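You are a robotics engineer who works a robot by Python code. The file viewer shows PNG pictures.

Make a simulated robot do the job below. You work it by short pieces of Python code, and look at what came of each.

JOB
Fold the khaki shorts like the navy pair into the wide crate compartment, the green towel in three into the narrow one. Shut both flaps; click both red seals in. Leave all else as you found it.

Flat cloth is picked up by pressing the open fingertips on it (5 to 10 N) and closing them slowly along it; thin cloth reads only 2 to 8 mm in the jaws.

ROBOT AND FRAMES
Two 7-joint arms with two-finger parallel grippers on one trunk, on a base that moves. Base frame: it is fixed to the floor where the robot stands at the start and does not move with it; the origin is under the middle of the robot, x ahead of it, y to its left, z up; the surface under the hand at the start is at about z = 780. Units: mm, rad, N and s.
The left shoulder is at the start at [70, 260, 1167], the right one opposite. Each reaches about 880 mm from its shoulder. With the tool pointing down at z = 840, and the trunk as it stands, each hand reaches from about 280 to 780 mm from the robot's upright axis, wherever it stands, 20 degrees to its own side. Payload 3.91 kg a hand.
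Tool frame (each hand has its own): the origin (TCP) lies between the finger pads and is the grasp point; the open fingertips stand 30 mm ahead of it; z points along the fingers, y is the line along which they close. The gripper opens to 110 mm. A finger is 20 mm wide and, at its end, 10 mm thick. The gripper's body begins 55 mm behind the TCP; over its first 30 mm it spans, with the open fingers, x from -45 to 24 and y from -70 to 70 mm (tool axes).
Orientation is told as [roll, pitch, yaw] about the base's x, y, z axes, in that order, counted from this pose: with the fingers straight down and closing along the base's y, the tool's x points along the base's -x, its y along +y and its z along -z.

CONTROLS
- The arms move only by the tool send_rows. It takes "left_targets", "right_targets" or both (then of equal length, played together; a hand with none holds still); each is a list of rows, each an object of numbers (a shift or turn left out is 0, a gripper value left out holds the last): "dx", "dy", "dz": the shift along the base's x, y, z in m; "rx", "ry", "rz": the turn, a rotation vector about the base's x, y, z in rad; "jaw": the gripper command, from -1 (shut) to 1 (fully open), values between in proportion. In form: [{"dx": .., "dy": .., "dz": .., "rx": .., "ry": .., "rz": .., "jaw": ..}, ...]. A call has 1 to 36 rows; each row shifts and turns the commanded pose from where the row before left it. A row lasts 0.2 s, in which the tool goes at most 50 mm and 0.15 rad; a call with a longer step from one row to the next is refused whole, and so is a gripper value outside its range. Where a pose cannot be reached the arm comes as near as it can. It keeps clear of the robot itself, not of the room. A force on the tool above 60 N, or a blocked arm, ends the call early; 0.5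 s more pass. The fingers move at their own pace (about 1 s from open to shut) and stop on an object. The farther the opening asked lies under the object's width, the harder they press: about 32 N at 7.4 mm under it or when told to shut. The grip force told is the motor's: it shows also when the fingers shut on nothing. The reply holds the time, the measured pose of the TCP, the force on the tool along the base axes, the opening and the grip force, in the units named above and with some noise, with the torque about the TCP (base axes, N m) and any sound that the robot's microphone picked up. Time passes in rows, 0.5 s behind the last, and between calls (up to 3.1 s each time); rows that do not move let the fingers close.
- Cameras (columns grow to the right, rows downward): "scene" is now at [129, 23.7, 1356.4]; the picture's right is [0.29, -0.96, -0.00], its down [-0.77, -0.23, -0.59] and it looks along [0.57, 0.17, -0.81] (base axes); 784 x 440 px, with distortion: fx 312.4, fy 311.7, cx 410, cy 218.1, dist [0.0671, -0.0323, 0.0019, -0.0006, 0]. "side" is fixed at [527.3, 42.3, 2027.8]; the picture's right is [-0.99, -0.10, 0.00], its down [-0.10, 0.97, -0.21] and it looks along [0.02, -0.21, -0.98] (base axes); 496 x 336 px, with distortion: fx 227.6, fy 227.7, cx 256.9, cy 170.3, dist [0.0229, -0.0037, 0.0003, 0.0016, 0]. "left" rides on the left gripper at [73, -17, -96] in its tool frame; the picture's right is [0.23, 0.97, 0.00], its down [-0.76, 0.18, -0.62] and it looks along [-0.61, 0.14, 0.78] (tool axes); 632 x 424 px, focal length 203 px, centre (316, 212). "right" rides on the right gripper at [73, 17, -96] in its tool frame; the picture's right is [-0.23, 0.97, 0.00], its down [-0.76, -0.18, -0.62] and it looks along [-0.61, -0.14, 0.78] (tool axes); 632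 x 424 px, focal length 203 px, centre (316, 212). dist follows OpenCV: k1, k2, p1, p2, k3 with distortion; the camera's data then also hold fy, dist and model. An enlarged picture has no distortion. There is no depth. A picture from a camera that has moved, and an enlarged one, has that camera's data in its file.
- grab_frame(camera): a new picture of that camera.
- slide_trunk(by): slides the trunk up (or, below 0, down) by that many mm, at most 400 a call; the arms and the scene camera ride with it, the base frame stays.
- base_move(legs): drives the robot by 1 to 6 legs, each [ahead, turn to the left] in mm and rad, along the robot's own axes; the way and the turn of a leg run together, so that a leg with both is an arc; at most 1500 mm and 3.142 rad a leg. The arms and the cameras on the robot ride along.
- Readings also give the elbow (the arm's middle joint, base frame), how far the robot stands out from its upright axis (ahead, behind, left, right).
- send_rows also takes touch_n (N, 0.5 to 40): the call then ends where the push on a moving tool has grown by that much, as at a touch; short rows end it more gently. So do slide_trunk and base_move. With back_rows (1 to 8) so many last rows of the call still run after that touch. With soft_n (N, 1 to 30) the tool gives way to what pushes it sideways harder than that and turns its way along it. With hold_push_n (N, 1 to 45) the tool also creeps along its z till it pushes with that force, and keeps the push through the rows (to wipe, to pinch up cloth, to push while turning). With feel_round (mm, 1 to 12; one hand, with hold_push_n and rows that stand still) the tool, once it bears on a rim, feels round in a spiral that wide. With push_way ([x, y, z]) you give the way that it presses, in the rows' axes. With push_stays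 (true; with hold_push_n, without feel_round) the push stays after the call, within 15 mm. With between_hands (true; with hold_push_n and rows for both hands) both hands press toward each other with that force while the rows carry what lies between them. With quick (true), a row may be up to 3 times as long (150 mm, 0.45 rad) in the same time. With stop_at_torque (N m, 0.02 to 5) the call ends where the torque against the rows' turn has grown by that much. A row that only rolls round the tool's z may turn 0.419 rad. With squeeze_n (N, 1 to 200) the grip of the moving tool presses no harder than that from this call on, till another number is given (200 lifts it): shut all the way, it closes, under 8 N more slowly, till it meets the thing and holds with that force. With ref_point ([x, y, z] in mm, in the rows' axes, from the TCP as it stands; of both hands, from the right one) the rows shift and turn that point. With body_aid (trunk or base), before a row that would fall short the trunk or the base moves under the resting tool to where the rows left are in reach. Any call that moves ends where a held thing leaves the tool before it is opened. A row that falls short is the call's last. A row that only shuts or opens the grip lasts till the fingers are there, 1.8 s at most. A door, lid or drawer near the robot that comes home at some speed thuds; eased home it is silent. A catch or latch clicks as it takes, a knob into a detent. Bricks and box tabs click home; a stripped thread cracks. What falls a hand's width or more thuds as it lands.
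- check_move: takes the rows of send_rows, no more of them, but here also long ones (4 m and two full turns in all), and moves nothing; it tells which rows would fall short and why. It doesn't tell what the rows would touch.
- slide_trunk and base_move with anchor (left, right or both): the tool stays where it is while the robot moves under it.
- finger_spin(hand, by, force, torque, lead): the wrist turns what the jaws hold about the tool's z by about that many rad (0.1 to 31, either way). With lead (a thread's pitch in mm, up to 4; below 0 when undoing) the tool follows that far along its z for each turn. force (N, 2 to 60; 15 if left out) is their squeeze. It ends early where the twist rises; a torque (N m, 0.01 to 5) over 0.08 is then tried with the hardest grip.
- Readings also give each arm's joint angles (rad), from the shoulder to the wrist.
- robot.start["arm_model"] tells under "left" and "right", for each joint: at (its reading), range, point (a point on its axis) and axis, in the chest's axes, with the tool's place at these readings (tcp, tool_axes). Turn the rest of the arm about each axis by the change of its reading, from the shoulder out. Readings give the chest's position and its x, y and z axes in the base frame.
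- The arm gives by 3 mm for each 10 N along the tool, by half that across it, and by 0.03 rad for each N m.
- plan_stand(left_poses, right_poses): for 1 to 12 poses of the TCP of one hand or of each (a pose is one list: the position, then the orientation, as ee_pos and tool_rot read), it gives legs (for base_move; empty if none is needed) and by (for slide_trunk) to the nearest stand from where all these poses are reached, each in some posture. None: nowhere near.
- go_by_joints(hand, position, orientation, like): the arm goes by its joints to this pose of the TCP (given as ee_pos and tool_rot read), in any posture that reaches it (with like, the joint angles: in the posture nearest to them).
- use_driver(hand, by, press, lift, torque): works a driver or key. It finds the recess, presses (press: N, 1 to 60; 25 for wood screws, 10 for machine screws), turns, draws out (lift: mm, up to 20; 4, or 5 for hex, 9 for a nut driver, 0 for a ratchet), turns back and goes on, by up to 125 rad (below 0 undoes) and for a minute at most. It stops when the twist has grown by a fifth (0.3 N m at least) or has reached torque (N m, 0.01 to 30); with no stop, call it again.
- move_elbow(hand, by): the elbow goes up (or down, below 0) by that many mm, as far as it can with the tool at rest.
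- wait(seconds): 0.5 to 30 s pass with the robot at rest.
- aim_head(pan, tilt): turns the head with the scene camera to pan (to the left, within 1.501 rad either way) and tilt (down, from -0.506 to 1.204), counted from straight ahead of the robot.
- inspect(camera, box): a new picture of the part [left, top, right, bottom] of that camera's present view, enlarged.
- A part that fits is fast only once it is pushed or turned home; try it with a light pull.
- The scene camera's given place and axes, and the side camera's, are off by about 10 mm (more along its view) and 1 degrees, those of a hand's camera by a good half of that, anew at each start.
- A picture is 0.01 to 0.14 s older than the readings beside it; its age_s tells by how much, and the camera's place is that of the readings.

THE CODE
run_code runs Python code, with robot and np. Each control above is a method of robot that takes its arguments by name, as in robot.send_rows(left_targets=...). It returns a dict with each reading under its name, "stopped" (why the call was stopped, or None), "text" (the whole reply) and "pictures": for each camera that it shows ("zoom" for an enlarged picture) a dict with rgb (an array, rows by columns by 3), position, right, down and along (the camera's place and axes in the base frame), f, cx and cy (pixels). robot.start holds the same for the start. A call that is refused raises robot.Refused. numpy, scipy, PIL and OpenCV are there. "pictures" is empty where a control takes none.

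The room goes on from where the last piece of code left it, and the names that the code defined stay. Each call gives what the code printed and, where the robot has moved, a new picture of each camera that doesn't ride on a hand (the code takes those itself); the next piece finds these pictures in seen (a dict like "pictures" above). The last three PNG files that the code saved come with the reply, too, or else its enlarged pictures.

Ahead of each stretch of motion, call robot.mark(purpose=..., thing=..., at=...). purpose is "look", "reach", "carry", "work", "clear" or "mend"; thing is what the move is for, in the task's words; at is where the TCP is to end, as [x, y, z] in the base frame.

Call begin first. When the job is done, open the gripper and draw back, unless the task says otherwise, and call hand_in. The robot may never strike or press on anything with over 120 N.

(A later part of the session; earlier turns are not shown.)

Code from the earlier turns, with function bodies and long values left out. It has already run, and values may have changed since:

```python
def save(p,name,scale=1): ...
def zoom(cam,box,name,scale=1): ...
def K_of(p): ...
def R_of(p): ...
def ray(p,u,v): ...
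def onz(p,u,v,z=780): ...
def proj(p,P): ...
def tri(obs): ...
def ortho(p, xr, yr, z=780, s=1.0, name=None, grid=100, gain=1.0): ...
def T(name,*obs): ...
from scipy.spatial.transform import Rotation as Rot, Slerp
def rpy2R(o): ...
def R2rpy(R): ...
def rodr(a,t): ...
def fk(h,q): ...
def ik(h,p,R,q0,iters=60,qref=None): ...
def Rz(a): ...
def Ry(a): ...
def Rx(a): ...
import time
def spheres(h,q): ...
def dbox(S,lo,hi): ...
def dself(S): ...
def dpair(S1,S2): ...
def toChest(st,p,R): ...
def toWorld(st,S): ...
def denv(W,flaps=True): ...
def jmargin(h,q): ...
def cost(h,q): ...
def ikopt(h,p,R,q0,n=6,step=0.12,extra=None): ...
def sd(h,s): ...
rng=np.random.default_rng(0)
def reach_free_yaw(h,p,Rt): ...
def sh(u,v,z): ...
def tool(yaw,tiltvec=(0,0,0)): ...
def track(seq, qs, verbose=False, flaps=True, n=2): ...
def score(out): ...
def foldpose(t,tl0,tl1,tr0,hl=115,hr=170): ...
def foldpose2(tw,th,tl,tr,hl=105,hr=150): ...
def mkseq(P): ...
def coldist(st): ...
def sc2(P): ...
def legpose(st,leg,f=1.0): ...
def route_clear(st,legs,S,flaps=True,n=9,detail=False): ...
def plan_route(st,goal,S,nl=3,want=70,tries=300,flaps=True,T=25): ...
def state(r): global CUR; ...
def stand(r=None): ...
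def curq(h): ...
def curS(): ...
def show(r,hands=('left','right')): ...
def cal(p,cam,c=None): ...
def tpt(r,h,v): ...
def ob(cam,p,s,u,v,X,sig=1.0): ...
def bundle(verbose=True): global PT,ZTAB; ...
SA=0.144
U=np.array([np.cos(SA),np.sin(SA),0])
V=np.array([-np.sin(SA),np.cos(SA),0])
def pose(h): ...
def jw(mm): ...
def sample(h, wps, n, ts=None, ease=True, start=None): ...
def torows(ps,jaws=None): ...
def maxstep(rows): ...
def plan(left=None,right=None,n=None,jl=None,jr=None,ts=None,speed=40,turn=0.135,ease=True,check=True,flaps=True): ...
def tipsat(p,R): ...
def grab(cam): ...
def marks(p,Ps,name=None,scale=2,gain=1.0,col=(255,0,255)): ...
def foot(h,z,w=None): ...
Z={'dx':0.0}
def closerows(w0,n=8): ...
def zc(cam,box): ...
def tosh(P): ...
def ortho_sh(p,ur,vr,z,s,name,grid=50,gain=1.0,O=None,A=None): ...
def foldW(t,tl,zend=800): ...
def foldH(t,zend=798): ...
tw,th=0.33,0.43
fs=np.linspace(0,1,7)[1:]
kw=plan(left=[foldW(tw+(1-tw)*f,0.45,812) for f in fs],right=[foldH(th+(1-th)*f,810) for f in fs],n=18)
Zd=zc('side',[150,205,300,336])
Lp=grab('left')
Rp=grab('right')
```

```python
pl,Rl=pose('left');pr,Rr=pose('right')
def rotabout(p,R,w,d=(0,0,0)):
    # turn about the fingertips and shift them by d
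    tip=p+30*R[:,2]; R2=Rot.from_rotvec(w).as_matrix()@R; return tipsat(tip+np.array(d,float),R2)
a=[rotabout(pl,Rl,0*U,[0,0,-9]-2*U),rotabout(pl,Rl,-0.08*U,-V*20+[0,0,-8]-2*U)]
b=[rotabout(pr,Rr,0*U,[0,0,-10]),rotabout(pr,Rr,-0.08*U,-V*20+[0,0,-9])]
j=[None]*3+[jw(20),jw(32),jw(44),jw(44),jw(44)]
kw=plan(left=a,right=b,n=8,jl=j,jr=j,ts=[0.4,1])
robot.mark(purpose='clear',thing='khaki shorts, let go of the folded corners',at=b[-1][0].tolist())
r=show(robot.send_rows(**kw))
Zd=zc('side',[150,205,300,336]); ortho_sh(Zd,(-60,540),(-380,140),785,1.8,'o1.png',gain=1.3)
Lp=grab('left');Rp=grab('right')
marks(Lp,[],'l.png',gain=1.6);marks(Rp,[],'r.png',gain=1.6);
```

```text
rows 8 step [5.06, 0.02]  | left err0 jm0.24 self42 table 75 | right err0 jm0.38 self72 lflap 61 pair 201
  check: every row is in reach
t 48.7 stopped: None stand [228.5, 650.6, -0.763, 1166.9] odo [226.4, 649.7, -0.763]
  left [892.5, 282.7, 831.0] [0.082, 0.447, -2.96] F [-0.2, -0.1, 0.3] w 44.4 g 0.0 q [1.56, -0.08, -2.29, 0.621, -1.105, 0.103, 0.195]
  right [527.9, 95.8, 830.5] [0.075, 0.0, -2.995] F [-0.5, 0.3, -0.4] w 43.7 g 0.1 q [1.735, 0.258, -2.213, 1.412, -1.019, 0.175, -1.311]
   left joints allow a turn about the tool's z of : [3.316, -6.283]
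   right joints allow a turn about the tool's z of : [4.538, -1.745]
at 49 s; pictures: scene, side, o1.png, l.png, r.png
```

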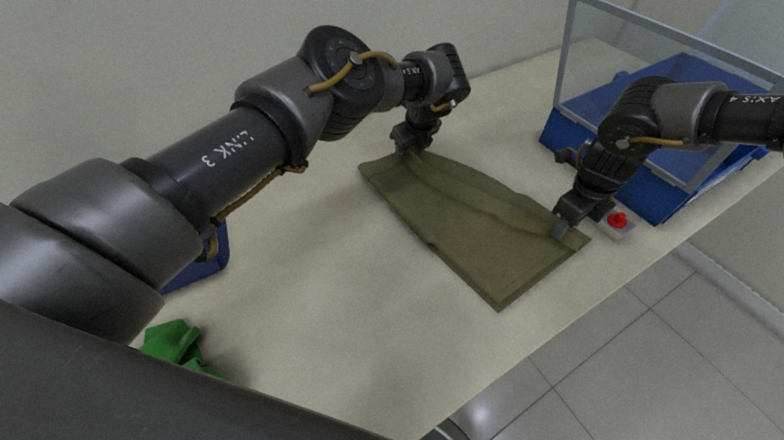

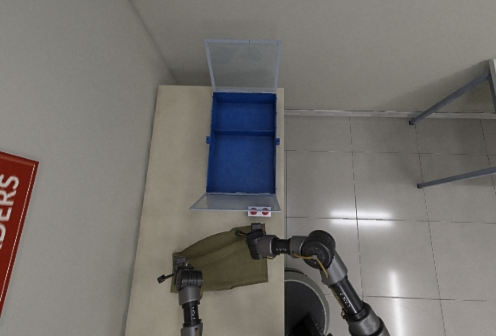

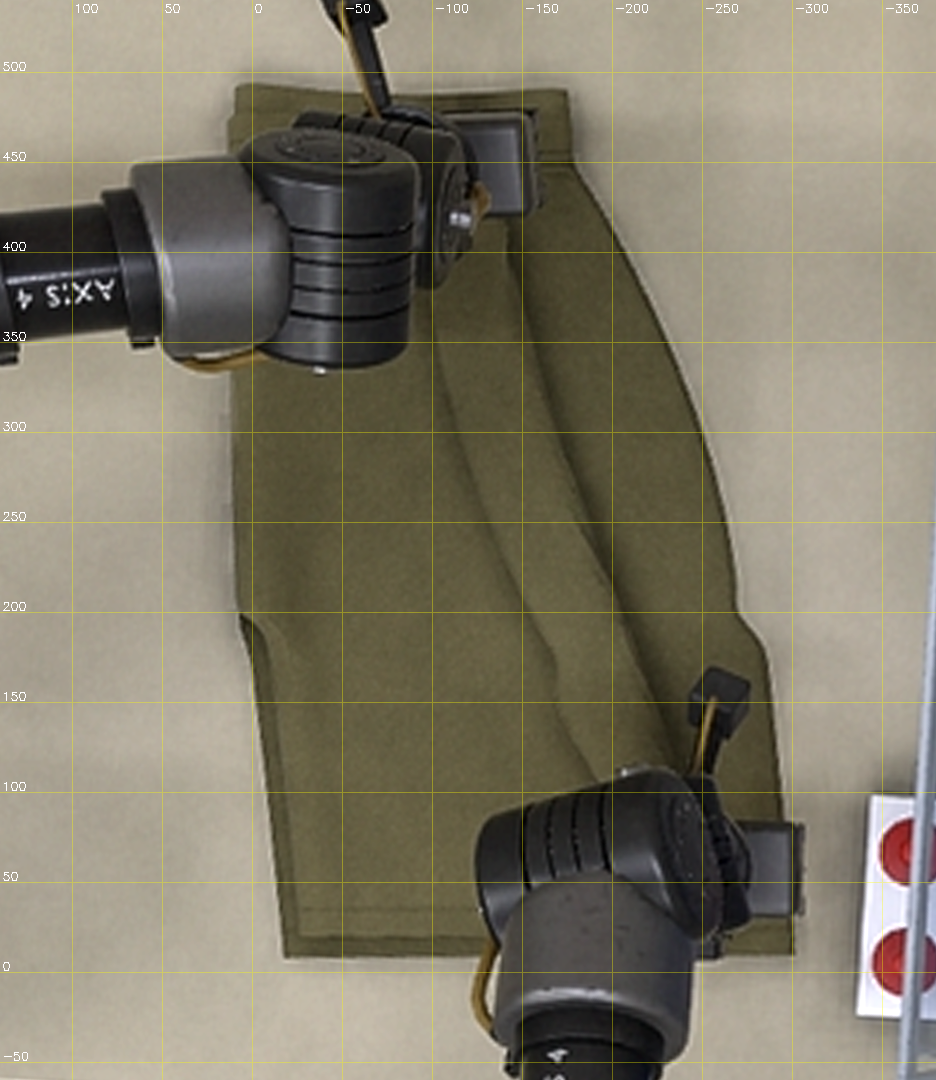

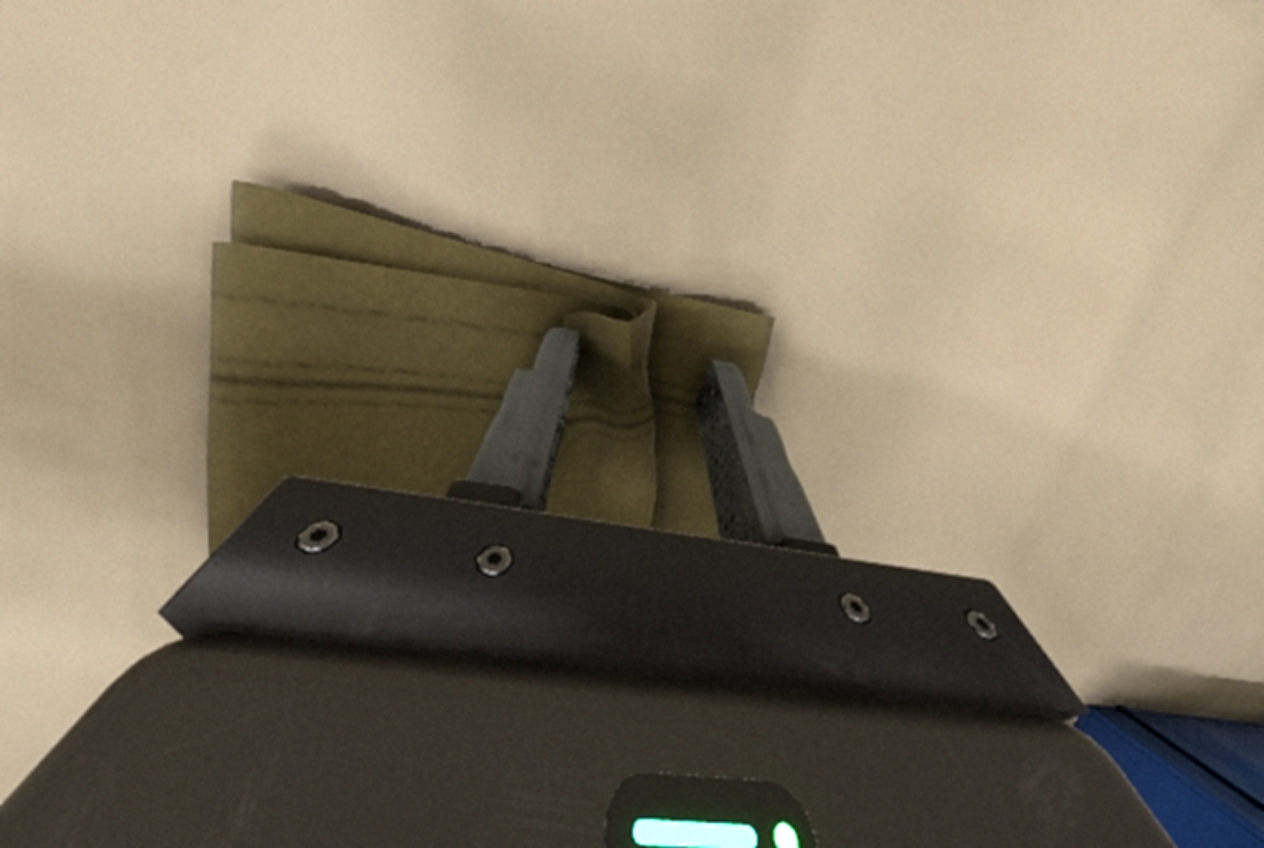

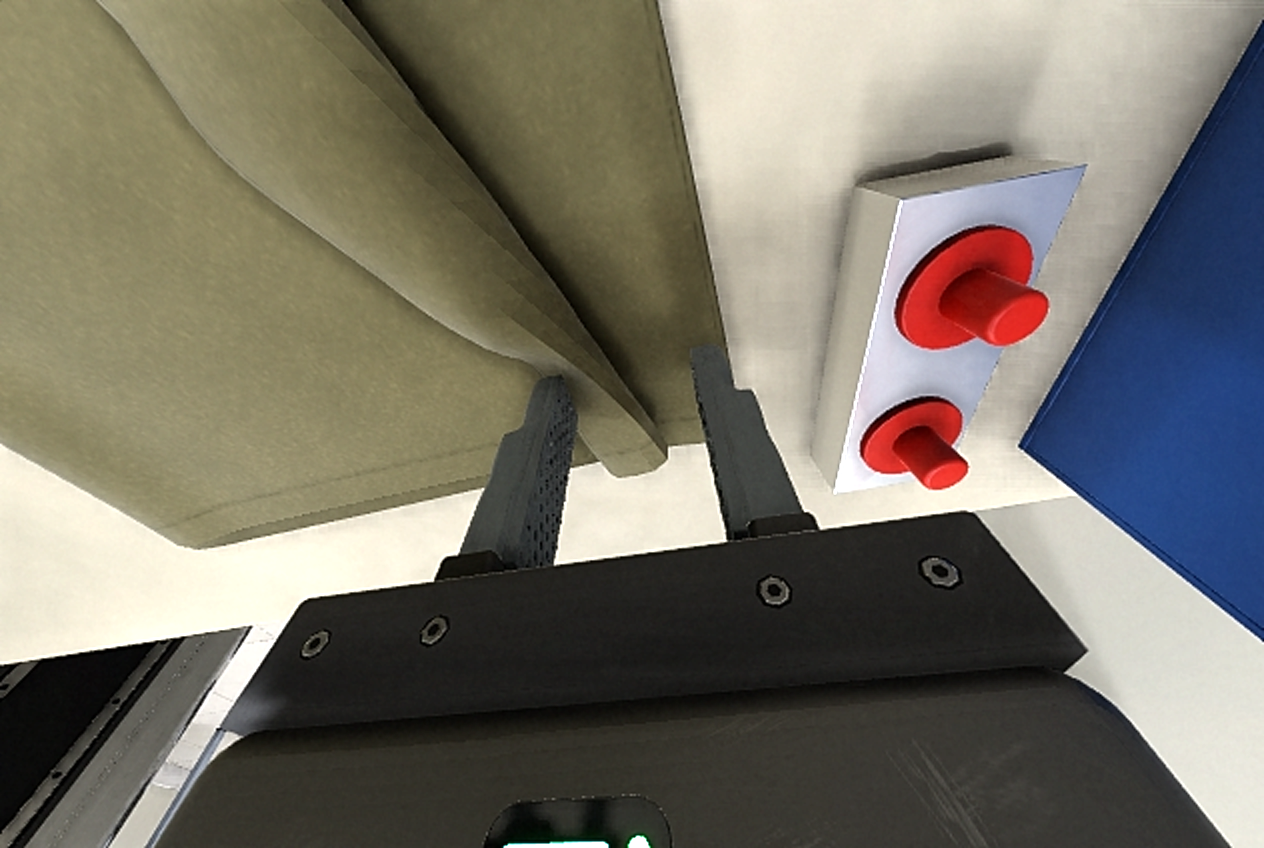

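```python
pl,Rl=pose('left');pr,Rr=pose('right')
a=[rotabout(pl,Rl,-0.10*U,-V*24+[0,0,-1]),rotabout(pl,Rl,-0.22*U,-V*54+[0,0,2])]
b=[rotabout(pr,Rr,-0.12*U,-V*22+[0,0,-1]),rotabout(pr,Rr,-0.26*U,-V*49+[0,0,3])]
kw=plan(left=a,right=b,n=10,jl=jw(37),jr=jw(37))
robot.mark(purpose='work',thing='khaki shorts, smooth the turned-back side edge',at=b[-1][0].tolist())
r=show(robot.send_rows(**kw))
Zd=zc('side',[150,205,300,336]); ortho_sh(Zd,(-60,540),(-380,140),785,1.8,'o1.png',gain=1.3)
Lp=grab('left');Rp=grab('right')
marks(Lp,[],'l.png',gain=1.6);marks(Rp,[],'r.png',gain=1.6);
```

```text
rows 10 step [6.4, 0.04]  | left err0 jm0.32 self41 table 64 | right err0 jm0.36 self69 lflap 61 pair 201
  check: every row is in reach
t 51.2 stopped: None stand [228.8, 651.1, -0.763, 1167.7] odo [226.4, 649.7, -0.763]
  left [898.9, 235.9, 832.3] [0.332, 0.431, -2.857] F [-0.5, 1.2, 0.5] w 37.4 g 0.8 q [1.522, -0.042, -2.138, 0.613, -0.951, -0.068, 0.199]
  right [534.7, 55.3, 832.5] [0.34, 0.002, -2.995] F [-0.8, -0.1, -0.3] w 36.6 g 0.1 q [1.696, 0.255, -2.166, 1.403, -1.117, -0.12, -1.312]
   left joints allow a turn about the tool's z of : [3.491, -6.109]
   right joints allow a turn about the tool's z of : [4.363, -1.745]
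at 51 s; pictures: scene, side, o1.png, l.png, r.png
```

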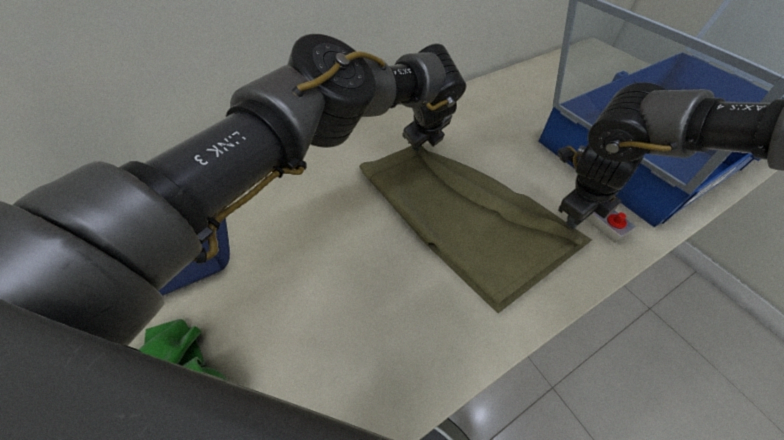

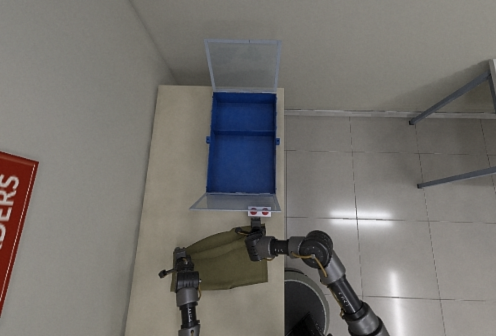

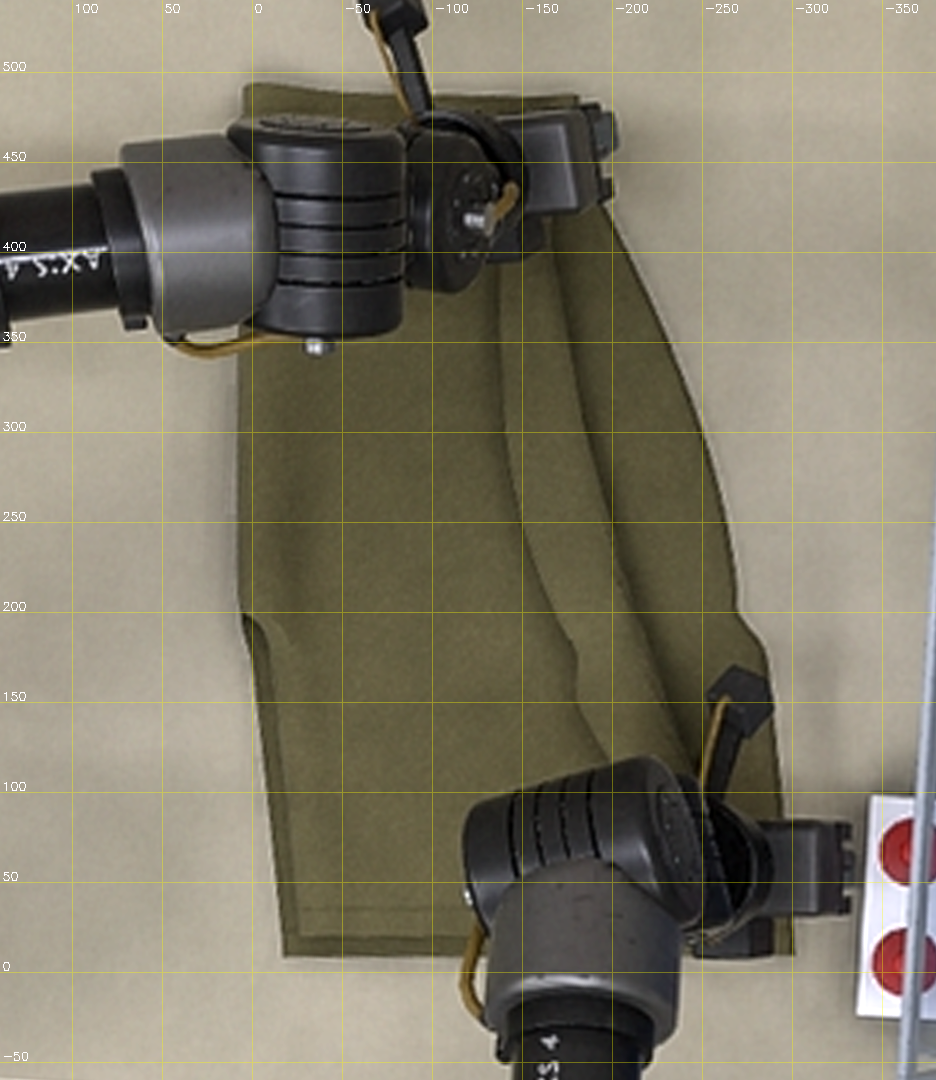

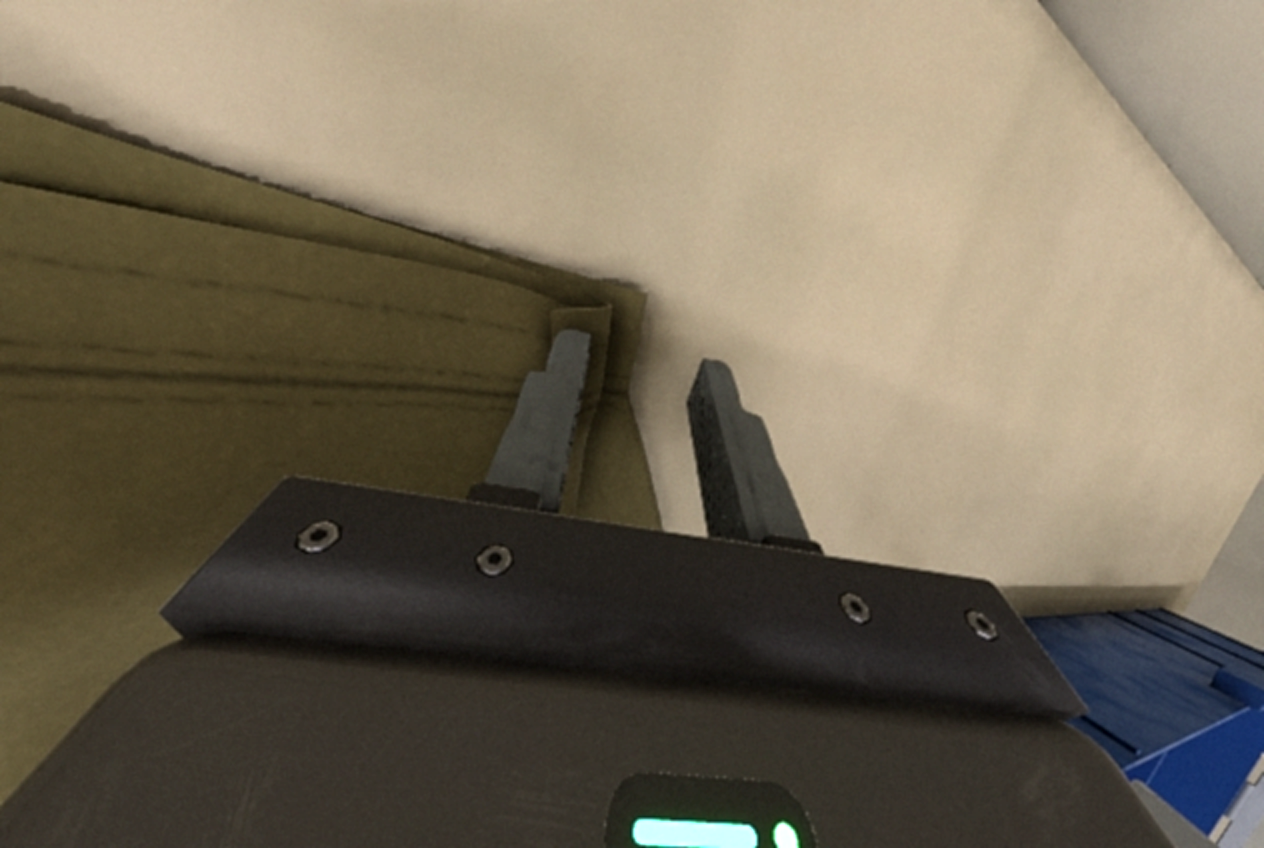

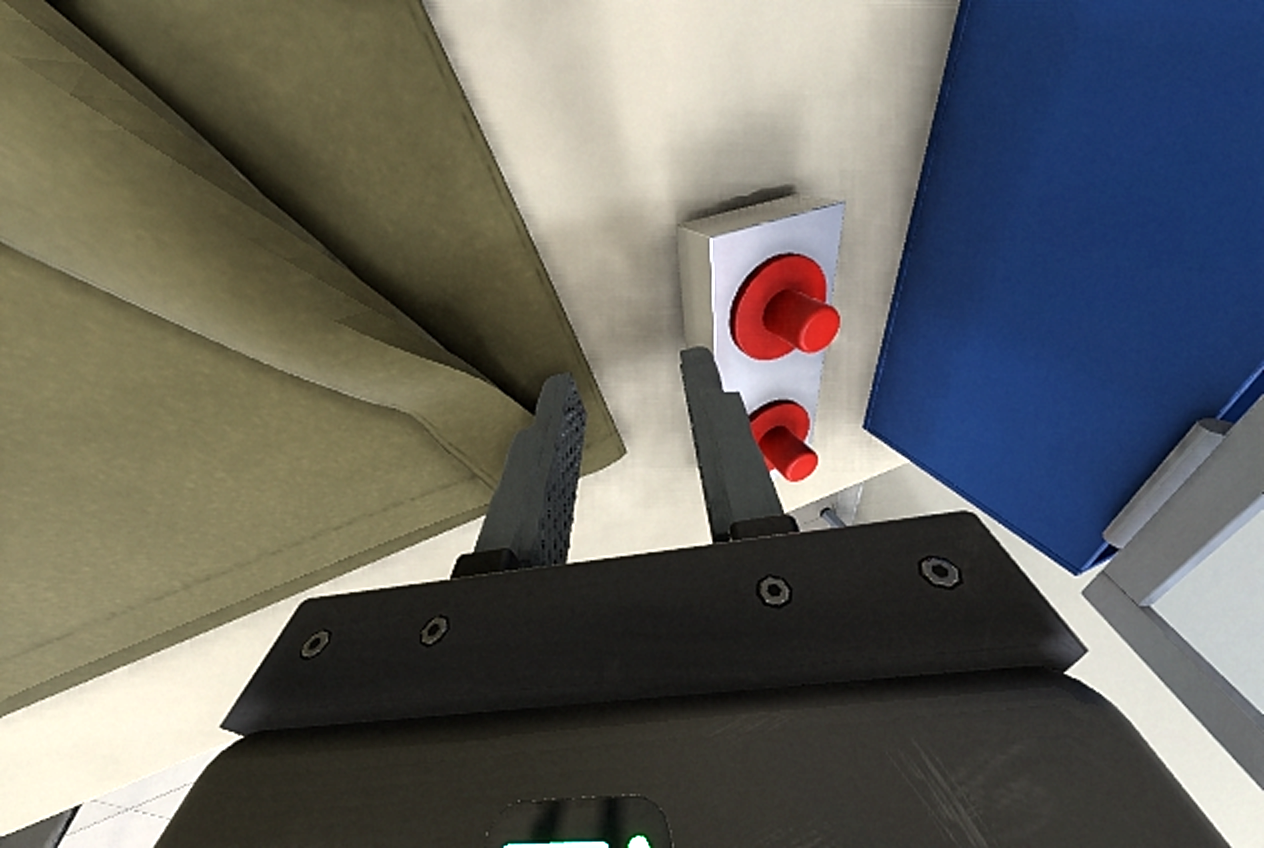

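```python
CR0=np.array([453.,-102,0]);TH=0.076
def denv(W,flaps=True):
    C=W.copy(); C[:,:3]=(W[:,:3]-CR0)@Rz(TH)
    d={}
    d['table']=dbox(C[:-2],(-68,-620,740),(690,1270,780)).min()
    d['crate']=min(dbox(C,lo,hi).min() for lo,hi in (((0,-554,780),(4,0,888)),((344,-554,780),(348,0,888)),((0,-4,780),(348,0,888)),((0,-554,780),(348,-550,888)),((0,-351,780),(348,-347,868))))
    if flaps:
        for nm,y0,a in (('lflap',0,-0.355),('rflap',-554,0.355)):
            if flaps is not True and nm not in flaps: continue
            F=C.copy(); F[:,:3]=(C[:,:3]-np.array([0,y0,890]))@Rx(a)
            d[nm]=dbox(F,(0,-4,0),(348,4,281)).min()
    d['wall']=min((C[:,1]+830-C[:,3]).min(),(700-C[:,0]-C[:,3]).min())
    return d
def coldist(st):
    c=np.array([[-65,125,0],[-65,-125,0],[-260,125,0],[-260,-125,0.]])@Rz(st[2]).T+np.array([st[0],st[1],0])
    return (-68-((c-CR0)@Rz(TH))[:,0]).min()
def cr(x,y,z): return CR0+Rz(TH)@np.array([x,y,z],float)
CX=Rz(TH)[:,0];CY=Rz(TH)[:,1]
def smin(out,extra=()):
    v=list(extra)
    for r in out:
        for h in ('left','right'):
            if h in r: v+= [r[h]['jm']*250-r[h]['e']*3,r[h]['self']*1.5,r[h]['env']*2,(r[h]['q'][3]-0.25)*200]
        v.append(r['pair']*1.5)
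    v=np.array(v); return -10*np.log(np.exp(-np.clip(v,-500,500)/10).sum())
def search(f,P,sc,lo,hi,T=20):
    P=np.array(P,float);sc=np.array(sc,float);best=f(P);t=time.time();k=0
    while time.time()-t<T:
        k+=1;P2=np.clip(P+sc*rng.normal(size=len(P))*(rng.random(len(P))<0.5),lo,hi);s=f(P2)
        if s>best:best=s;P=P2
    print(k,round(best,1),np.round(P,2).tolist()); return P
for yl in (-np.pi/2,-3*np.pi/2):
    def mk(P):
        st=tuple(P[:4])
        return [(st,{'left':tipsat(cr(x,-66,z),tool(TH+yl,-CY*tf+CX*P[4])),'right':tipsat(cr(x,-266,z),tool(TH+np.pi/2,-CY*tf))}) for x,z,tf in ((230,1130,0),(280,1005,0),(190,920,0.1),(95,850,0.2))]
    Q={'left':np.array([1.9,0.2,-2.1,1.6,-1.1,0.3,2.6+yl]),'right':np.array([1.9,0.2,-2.1,1.6,-1.1,0.3,1.0])}
    P=search(lambda P:smin(track(mk(P),Q,n=2)[0]),[150,-330,0.1,1280,0.0],[25,25,0.06,25,0.04],[0,-500,-0.5,1100,0],[300,-100,0.6,1430,0.25],15)
    track(mk(P),Q,True)
```

```text
391 33.0 [176.78, -351.48, 0.13, 1430.0, 0.2]
l e0 j5 0.29 self51 lflap133 q[ 1.9  0.1 -2.2  1.6 -1.2  0.3  1.4] | r e0 j5 0.38 self53 crate266 q[ 1.9  0.1 -2.1  1.6 -1.1  0.3  1.6] pair 42
l e0 j5 0.29 self47 lflap77 q[ 1.6 -0.  -2.2  1.2 -1.2  0.2  1.1] | r e0 j5 0.38 self50 crate131 q[ 1.5  0.  -2.1  1.2 -1.1  0.1  1.3] pair 36
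l e0 j3 0.35 self52 lflap47 q[ 1.4  0.1 -2.2  1.5 -1.1 -0.2  1.4] | r e0 j5 0.40 self52 crate89 q[ 1.3  0.1 -2.   1.5 -1.1 -0.3  1.5] pair 49
l e0 j5 0.27 self49 lflap21 q[ 1.2  0.1 -2.2  1.7 -1.2 -0.7  1.6] | r e0 j5 0.39 self43 crate28 q[ 1.1  0.1 -2.1  1.6 -1.1 -0.7  1.6] pair 43
436 43.8 [176.83, -273.86, 0.04, 1383.31, 0.0]
l e0 j5 0.43 self57 lflap130 q[ 2.   0.2 -2.1  1.8 -1.   0.3 -1.6] | r e0 j3 0.44 self56 crate266 q[ 2.   0.2 -2.1  1.7 -1.   0.3  1.5] pair 49
l e0 j5 0.40 self59 lflap86 q[ 1.7  0.1 -2.1  1.4 -1.1  0.2 -1.8] | r e0 j5 0.41 self57 crate131 q[ 1.7  0.1 -2.1  1.4 -1.1  0.2  1.3] pair 49
l e0 j3 0.42 self61 lflap57 q[ 1.5  0.2 -2.1  1.7 -1.  -0.2 -1.6] | r e0 j5 0.42 self63 crate89 q[ 1.5  0.2 -2.1  1.7 -1.  -0.3  1.5] pair 49
l e0 j3 0.38 self53 crate28 q[ 1.3  0.1 -2.2  1.9 -1.1 -0.7 -1.4] | r e0 j5 0.37 self58 crate28 q[ 1.2  0.2 -2.1  1.9 -1.1 -0.7  1.6] pair 49
at 51 s; pictures: none, as the robot has not moved
```

```python
pl,Rl=pose('left');pr,Rr=pose('right')
RLh=tool(SA-1.5*np.pi); RRk=tool(SA+np.pi/2+0.29)
a1=rotabout(pl,Rl,-0.03*U,-V*14+[0,0,1])
a=[a1,(a1[0]+[0,0,42]-U*12+V*5,tool(-3.15,-V*0.33-U*0.2)),tipsat(sh(400,-75,842),tool(-4.1,-V*0.1-U*0.05)),tipsat(sh(385,-50,803),RLh)]
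b=[(pr+[0,0,8],Rr),(pr+[0,0,50]+V*25+U*20,tool(3.0,-U*0.22)),tipsat(sh(195,-150,840),tool(2.3,-U*0.04)),tipsat(sh(229,-134,800),RRk)]
kw=plan(left=a,right=b,ts=[0.13,0.3,0.75,1],jl=[None]*7+[jw(70)]*30,jr=[None]*7+[jw(100)]*30,turn=0.148)
o=track([(stand(),{'left':a[-1],'right':b[-1]}),(stand(),{'left':a[-1],'right':tipsat(sh(262,-245,788),RRk)})],{'left':np.array([1.7,0.1,-2.2,1,-1.1,0.2,-1.3]),'right':np.array([1.7,0.1,-2.2,1,-1.1,0.2,0.3])},True)
```

```text
rows 20 step [30.43, 0.14]  | left err0 jm0.10 self32 table 63 | right err0 jm0.12 self22 lflap 72 pair 33
  check: every row is in reach
l e0 j5 0.35 self65 table92 q[ 1.7  0.2 -2.1  1.1 -1.1  0.3 -1.3] | r e0 j2 0.11 self22 table89 q[ 1.6 -0.3 -2.2  0.8 -1.1  0.5 -0. ] pair 34
l e0 j5 0.35 self65 table92 q[ 1.7  0.2 -2.1  1.1 -1.1  0.3 -1.3] | r e65 j3 0.04 self25 table80 q[ 1.6 -0.3 -2.5  0.6 -0.8  0.8  0. ] pair 91
at 51 s; pictures: scene, side
```

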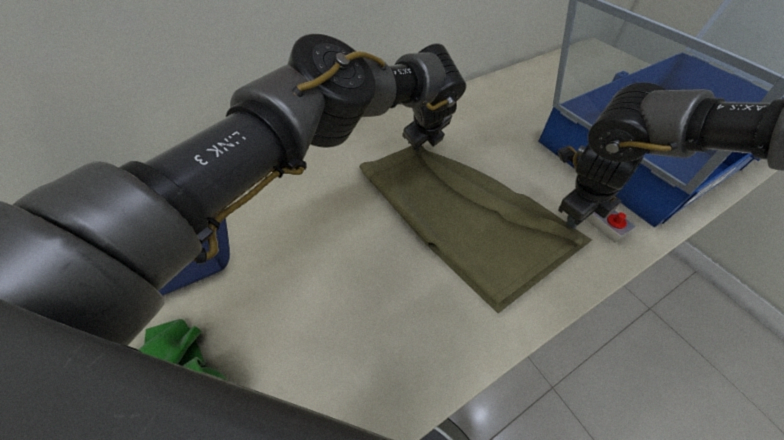

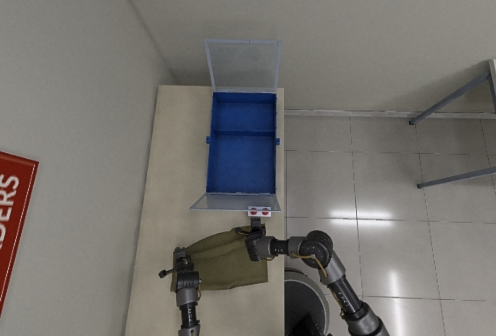

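```python
RKa=SA+0.27; RKax=np.array([np.cos(RKa),np.sin(RKa),0])
def rk(u,v,z,t): return tipsat(sh(u,v,z+10*np.sin(t)),tool(RKa+np.pi/2,-RKax*t))
b[-1]=rk(215,-138,800,0.0)
kw=plan(left=a,right=b,ts=[0.13,0.3,0.75,1],jl=[None]*7+[jw(70)]*30,jr=[None]*7+[jw(100)]*30,turn=0.148)
o=track([(stand(),{'left':a[-1],'right':x}) for x in (rk(215,-138,787,0),rk(221,-175,787,0.03),rk(228,-220,787,0.16),rk(235,-268,789,0.36))],{'left':np.array([1.7,0.1,-2.2,1,-1.1,0.2,-1.3]),'right':np.array([1.7,0.1,-2.2,1,-1.1,0.2,0.3])},True)
robot.mark(purpose='mend',thing='khaki shorts, turned-back side edge',at=b[-1][0].tolist())
r=show(robot.send_rows(**kw))
Zd=zc('side',[150,205,300,336]); ortho_sh(Zd,(-60,540),(-380,140),785,1.8,'o1.png',gain=1.3)
Lp=grab('left');Rp=grab('right')
marks(Lp,foot('left',786),'l.png',gain=1.6);marks(Rp,foot('right',786),'r.png',gain=1.6);
```

```text
rows 20 step [31.25, 0.14]  | left err0 jm0.10 self32 table 63 | right err0 jm0.18 self28 lflap 72 pair 44
  check: every row is in reach
l e0 j5 0.35 self65 table92 q[ 1.7  0.2 -2.1  1.1 -1.1  0.3 -1.3] | r e0 j2 0.17 self27 table76 q[ 1.6 -0.2 -2.1  0.8 -1.1  0.4 -0. ] pair 48
l e0 j5 0.35 self65 table92 q[ 1.7  0.2 -2.1  1.1 -1.1  0.3 -1.3] | r e0 j2 0.13 self24 table76 q[ 1.6 -0.3 -2.3  0.7 -1.1  0.5 -0.1] pair 69
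l e0 j5 0.35 self65 table92 q[ 1.7  0.2 -2.1  1.1 -1.1  0.3 -1.3] | r e0 j2 0.12 self23 table75 q[ 1.6 -0.3 -2.3  0.6 -1.1  0.4 -0.1] pair 86
l e0 j5 0.35 self65 table92 q[ 1.7  0.2 -2.1  1.1 -1.1  0.3 -1.3] | r e0 j2 0.14 self24 table71 q[ 1.5 -0.3 -2.2  0.5 -1.1  0.1 -0.2] pair 97
t 55.7 stopped: None stand [228.9, 651.0, -0.763, 1166.8] odo [226.4, 649.7, -0.763]
  left [825.0, 347.3, 832.3] [0.002, -0.004, 1.716] F [-0.4, 0.5, 0.3] w 70.3 g 0.2 q [1.679, 0.183, -2.199, 1.087, -1.065, 0.368, -1.267]
  right [668.4, 235.9, 829.8] [0.0, -0.002, 1.979] F [-0.2, -0.1, 0.0] w 100.3 g 0.1 q [1.58, -0.209, -2.018, 0.819, -1.239, 0.309, -0.093]
   left joints allow a turn about the tool's z of : [1.92, -4.538]
   right joints allow a turn about the tool's z of : [3.316, -3.316]
at 56 s; pictures: scene, side, o1.png, l.png, r.png
```

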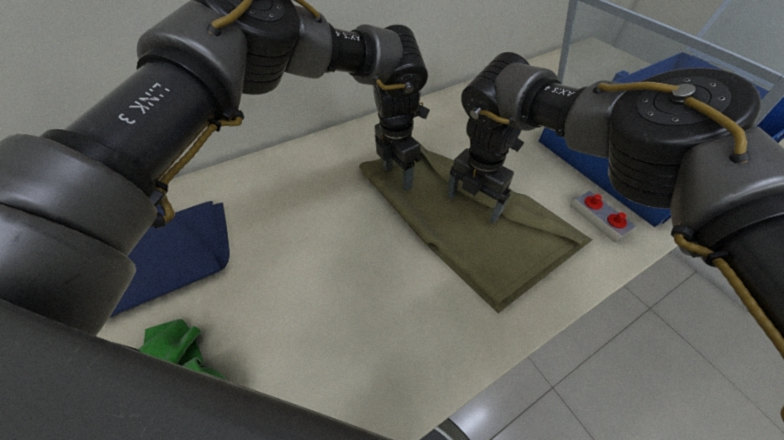

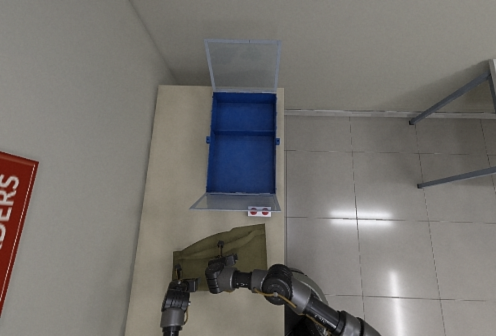

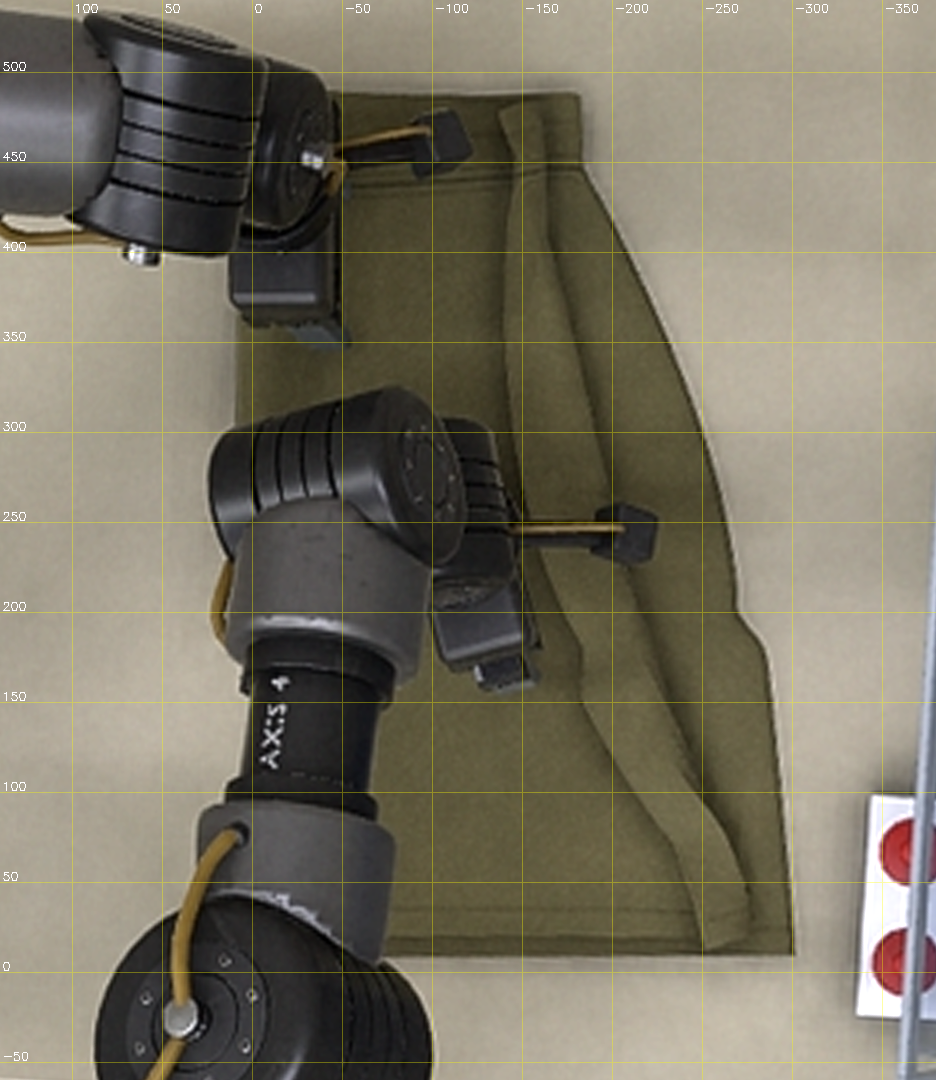

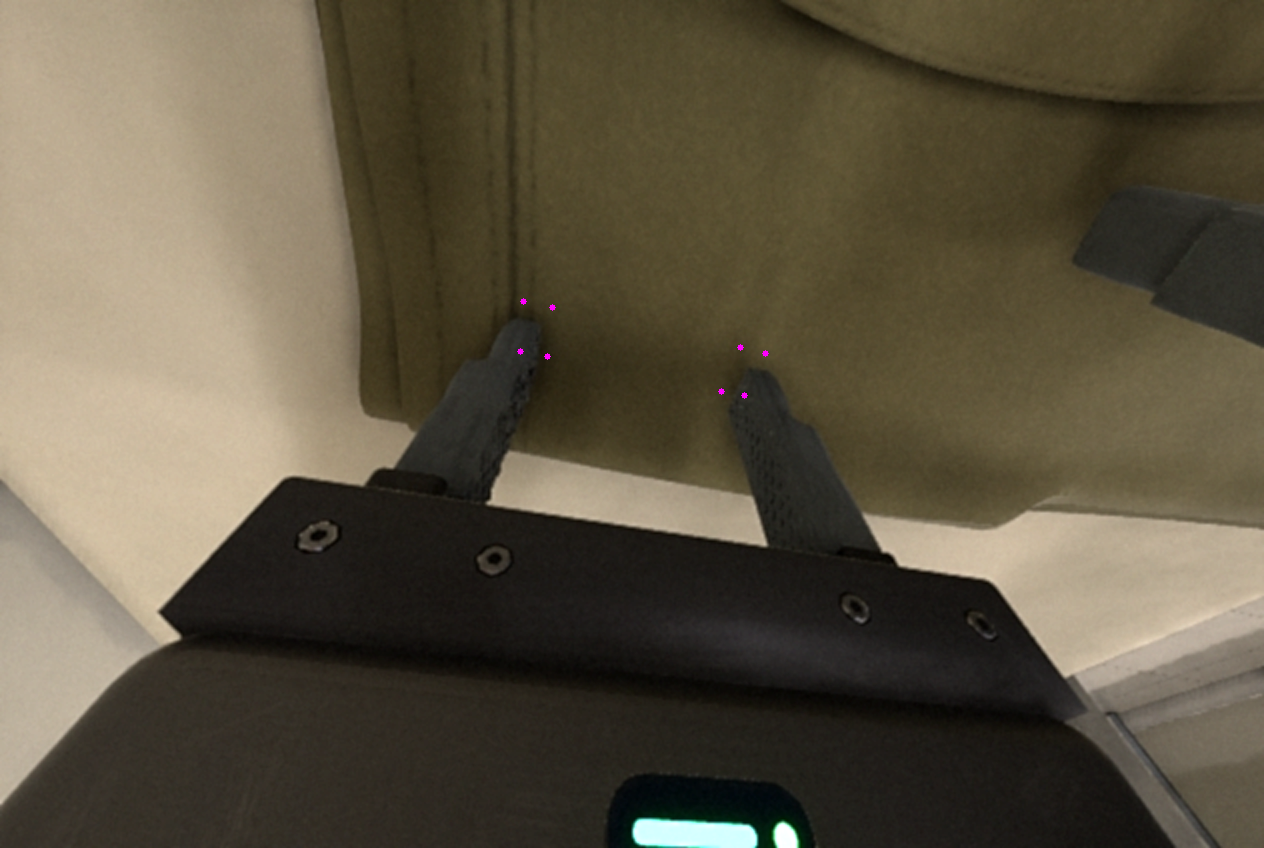

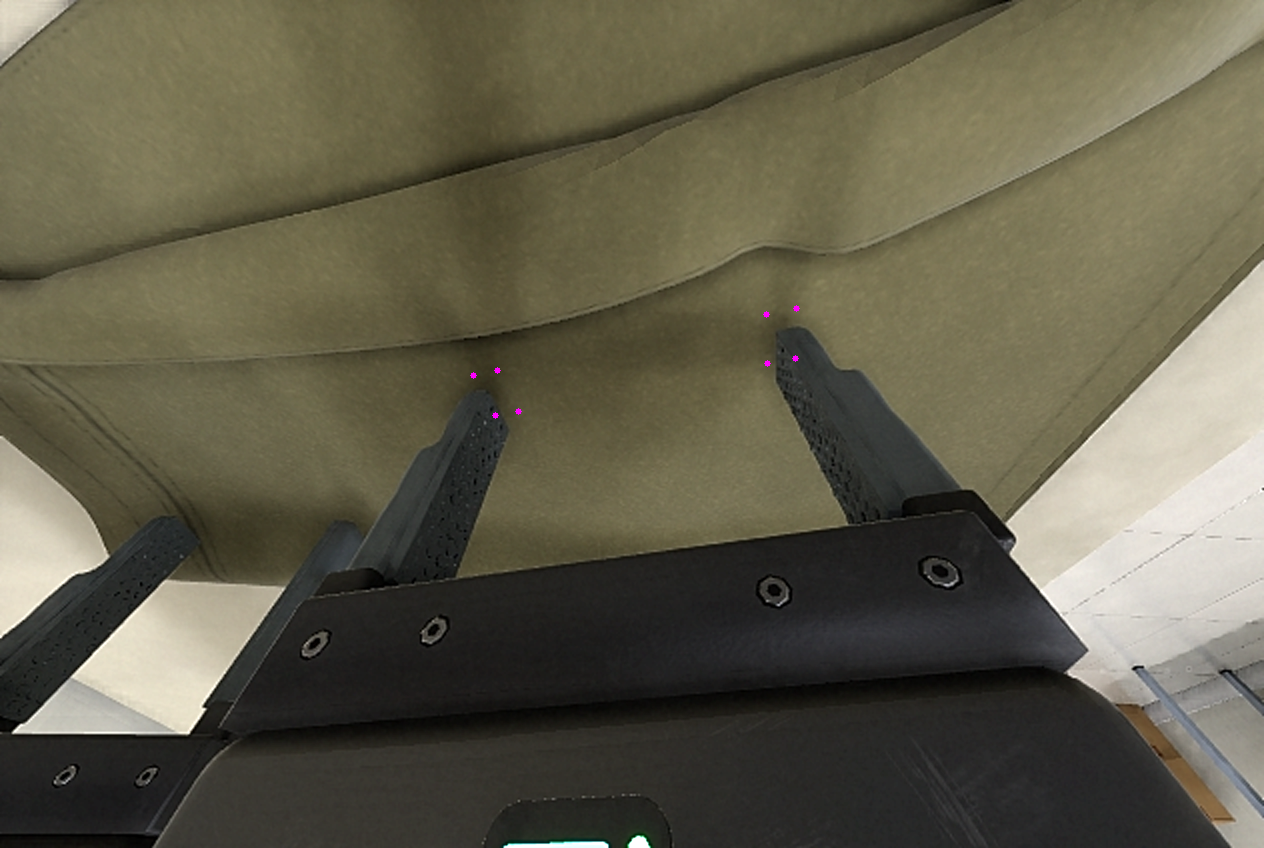

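```python
uv=proj(Zd,sh(181,-183,785))[0]
X,res=tri([(Zd,uv[0],uv[1]),(Rp,765/2,243/2)]);print('notch',tosh(X),X[2],res)
robot.mark(purpose='mend',thing='khaki shorts, hold down and rake the side edge flat',at=rk(235,-268,789,0.36)[0].tolist())
r=show(robot.send_rows(left_targets=[{'dz':-0.006},{'dz':-0.005}]+[Z]*5,hold_push_n=8,push_stays=True),('left',))
r=show(robot.send_rows(right_targets=[{'dz':-0.004},{'dz':-0.003},{'dz':-0.002}]+[{'dz':-0.001}]*8,touch_n=1.2))
print(tpt(r,'left',(0,0,30)),tpt(r,'right',(0,0,30)))
```

```text
notch [ 179.  -185.9] 799.9127495843522 [np.float64(1.384187798909771), np.float64(1.3841877989096565)]
t 57.2 stopped: None stand [227.9, 651.6, -0.763, 1166.8] odo [226.4, 649.7, -0.763]
  left [825.4, 347.1, 814.8] [-0.002, -0.002, 1.717] F [-0.8, 1.5, 8.0] w 70.3 g 0.0 q [1.644, 0.171, -2.21, 1.054, -1.044, 0.358, -1.274]
   left_mean force : [-0.64, 1.14, 6.26]
   left_still pressing with : 8
   right_mean force : [-0.26, 0.01, -0.19]
   left joints allow a turn about the tool's z of : [1.92, -4.538]
t 59.8 stopped: stopped in row 10 (right hand): the force on the tool changed by as much as was asked; the commanded pose now lies on the row's line, as far along as the tool got stand [228.0, 651.6, -0.763, 1166.8] odo [226.4, 649.7, -0.763]
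  left [825.4, 347.0, 814.8] [-0.002, -0.002, 1.717] F [-0.9, 1.4, 7.7] w 70.3 g 0.0 q [1.644, 0.171, -2.21, 1.054, -1.044, 0.358, -1.274]
  right [668.3, 236.7, 816.5] [0.0, -0.002, 1.979] F [0.1, 0.1, 0.3] w 100.3 g 0.1 q [1.553, -0.222, -2.035, 0.787, -1.222, 0.307, -0.103]
   left_still pressing with : 8
   right joints allow a turn about the tool's z of : [3.316, -3.316]
   stopped in row 10 (right hand) : the force on the tool changed by as much as was asked; the commanded pose now lies on the row's line, as far along as the tool got
[825.5 347.1 784.8] [668.3 236.8 786.5]
at 60 s; pictures: scene, side
```

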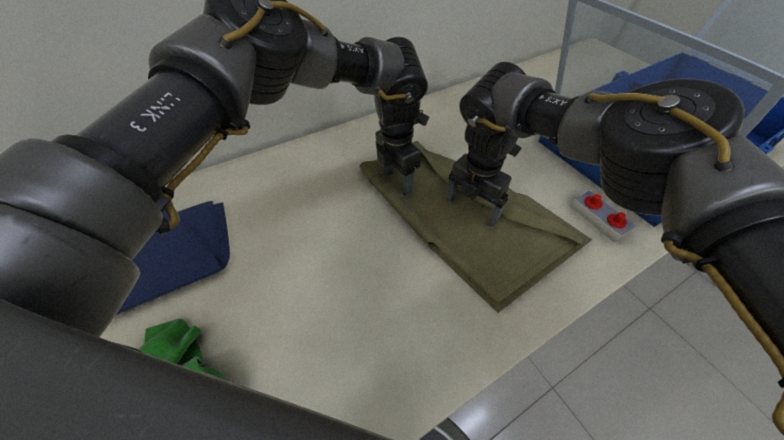

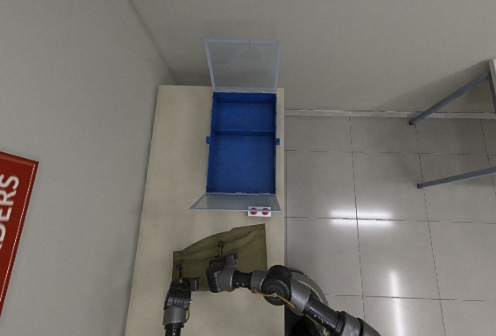

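```python
b=[rk(216,-146,789.3,0),rk(221,-180,789.5,0.04),rk(228,-222,789.5,0.17),rk(235,-270,790,0.37)]
kw=plan(right=b,n=18,ts=[0.12,0.38,0.67,1])
r=show(robot.send_rows(**kw))
Zd=zc('side',[150,205,300,336]); ortho_sh(Zd,(-60,540),(-380,140),785,1.8,'o1.png',gain=1.3)
Rp=grab('right');marks(Rp,[],'r.png',gain=1.6);
Zs2=zc('scene',[340,110,620,320]);save(Zs2,'z1.png',2)
```

```text
rows 18 step [9.81, 0.04]  | right err0 jm0.12 self22 table 72 pair 48
  check: every row is in reach
t 63.7 stopped: None stand [227.8, 651.5, -0.763, 1166.8] odo [226.4, 649.7, -0.763]
  left [825.4, 346.9, 814.7] [-0.002, -0.002, 1.717] F [-0.6, 2.3, 9.1] w 70.3 g 0.0 q [1.642, 0.171, -2.21, 1.052, -1.044, 0.358, -1.276]
  right [703.5, 117.9, 820.8] [0.004, 0.37, 1.988] F [-0.5, 0.1, 0.0] w 100.3 g 0.1 q [1.524, -0.265, -2.25, 0.538, -1.061, 0.173, -0.215]
   left_still pressing with : 8
   right joints allow a turn about the tool's z of : [6.109, -2.967]
at 64 s; pictures: scene, side, o1.png, r.png, z1.png
```

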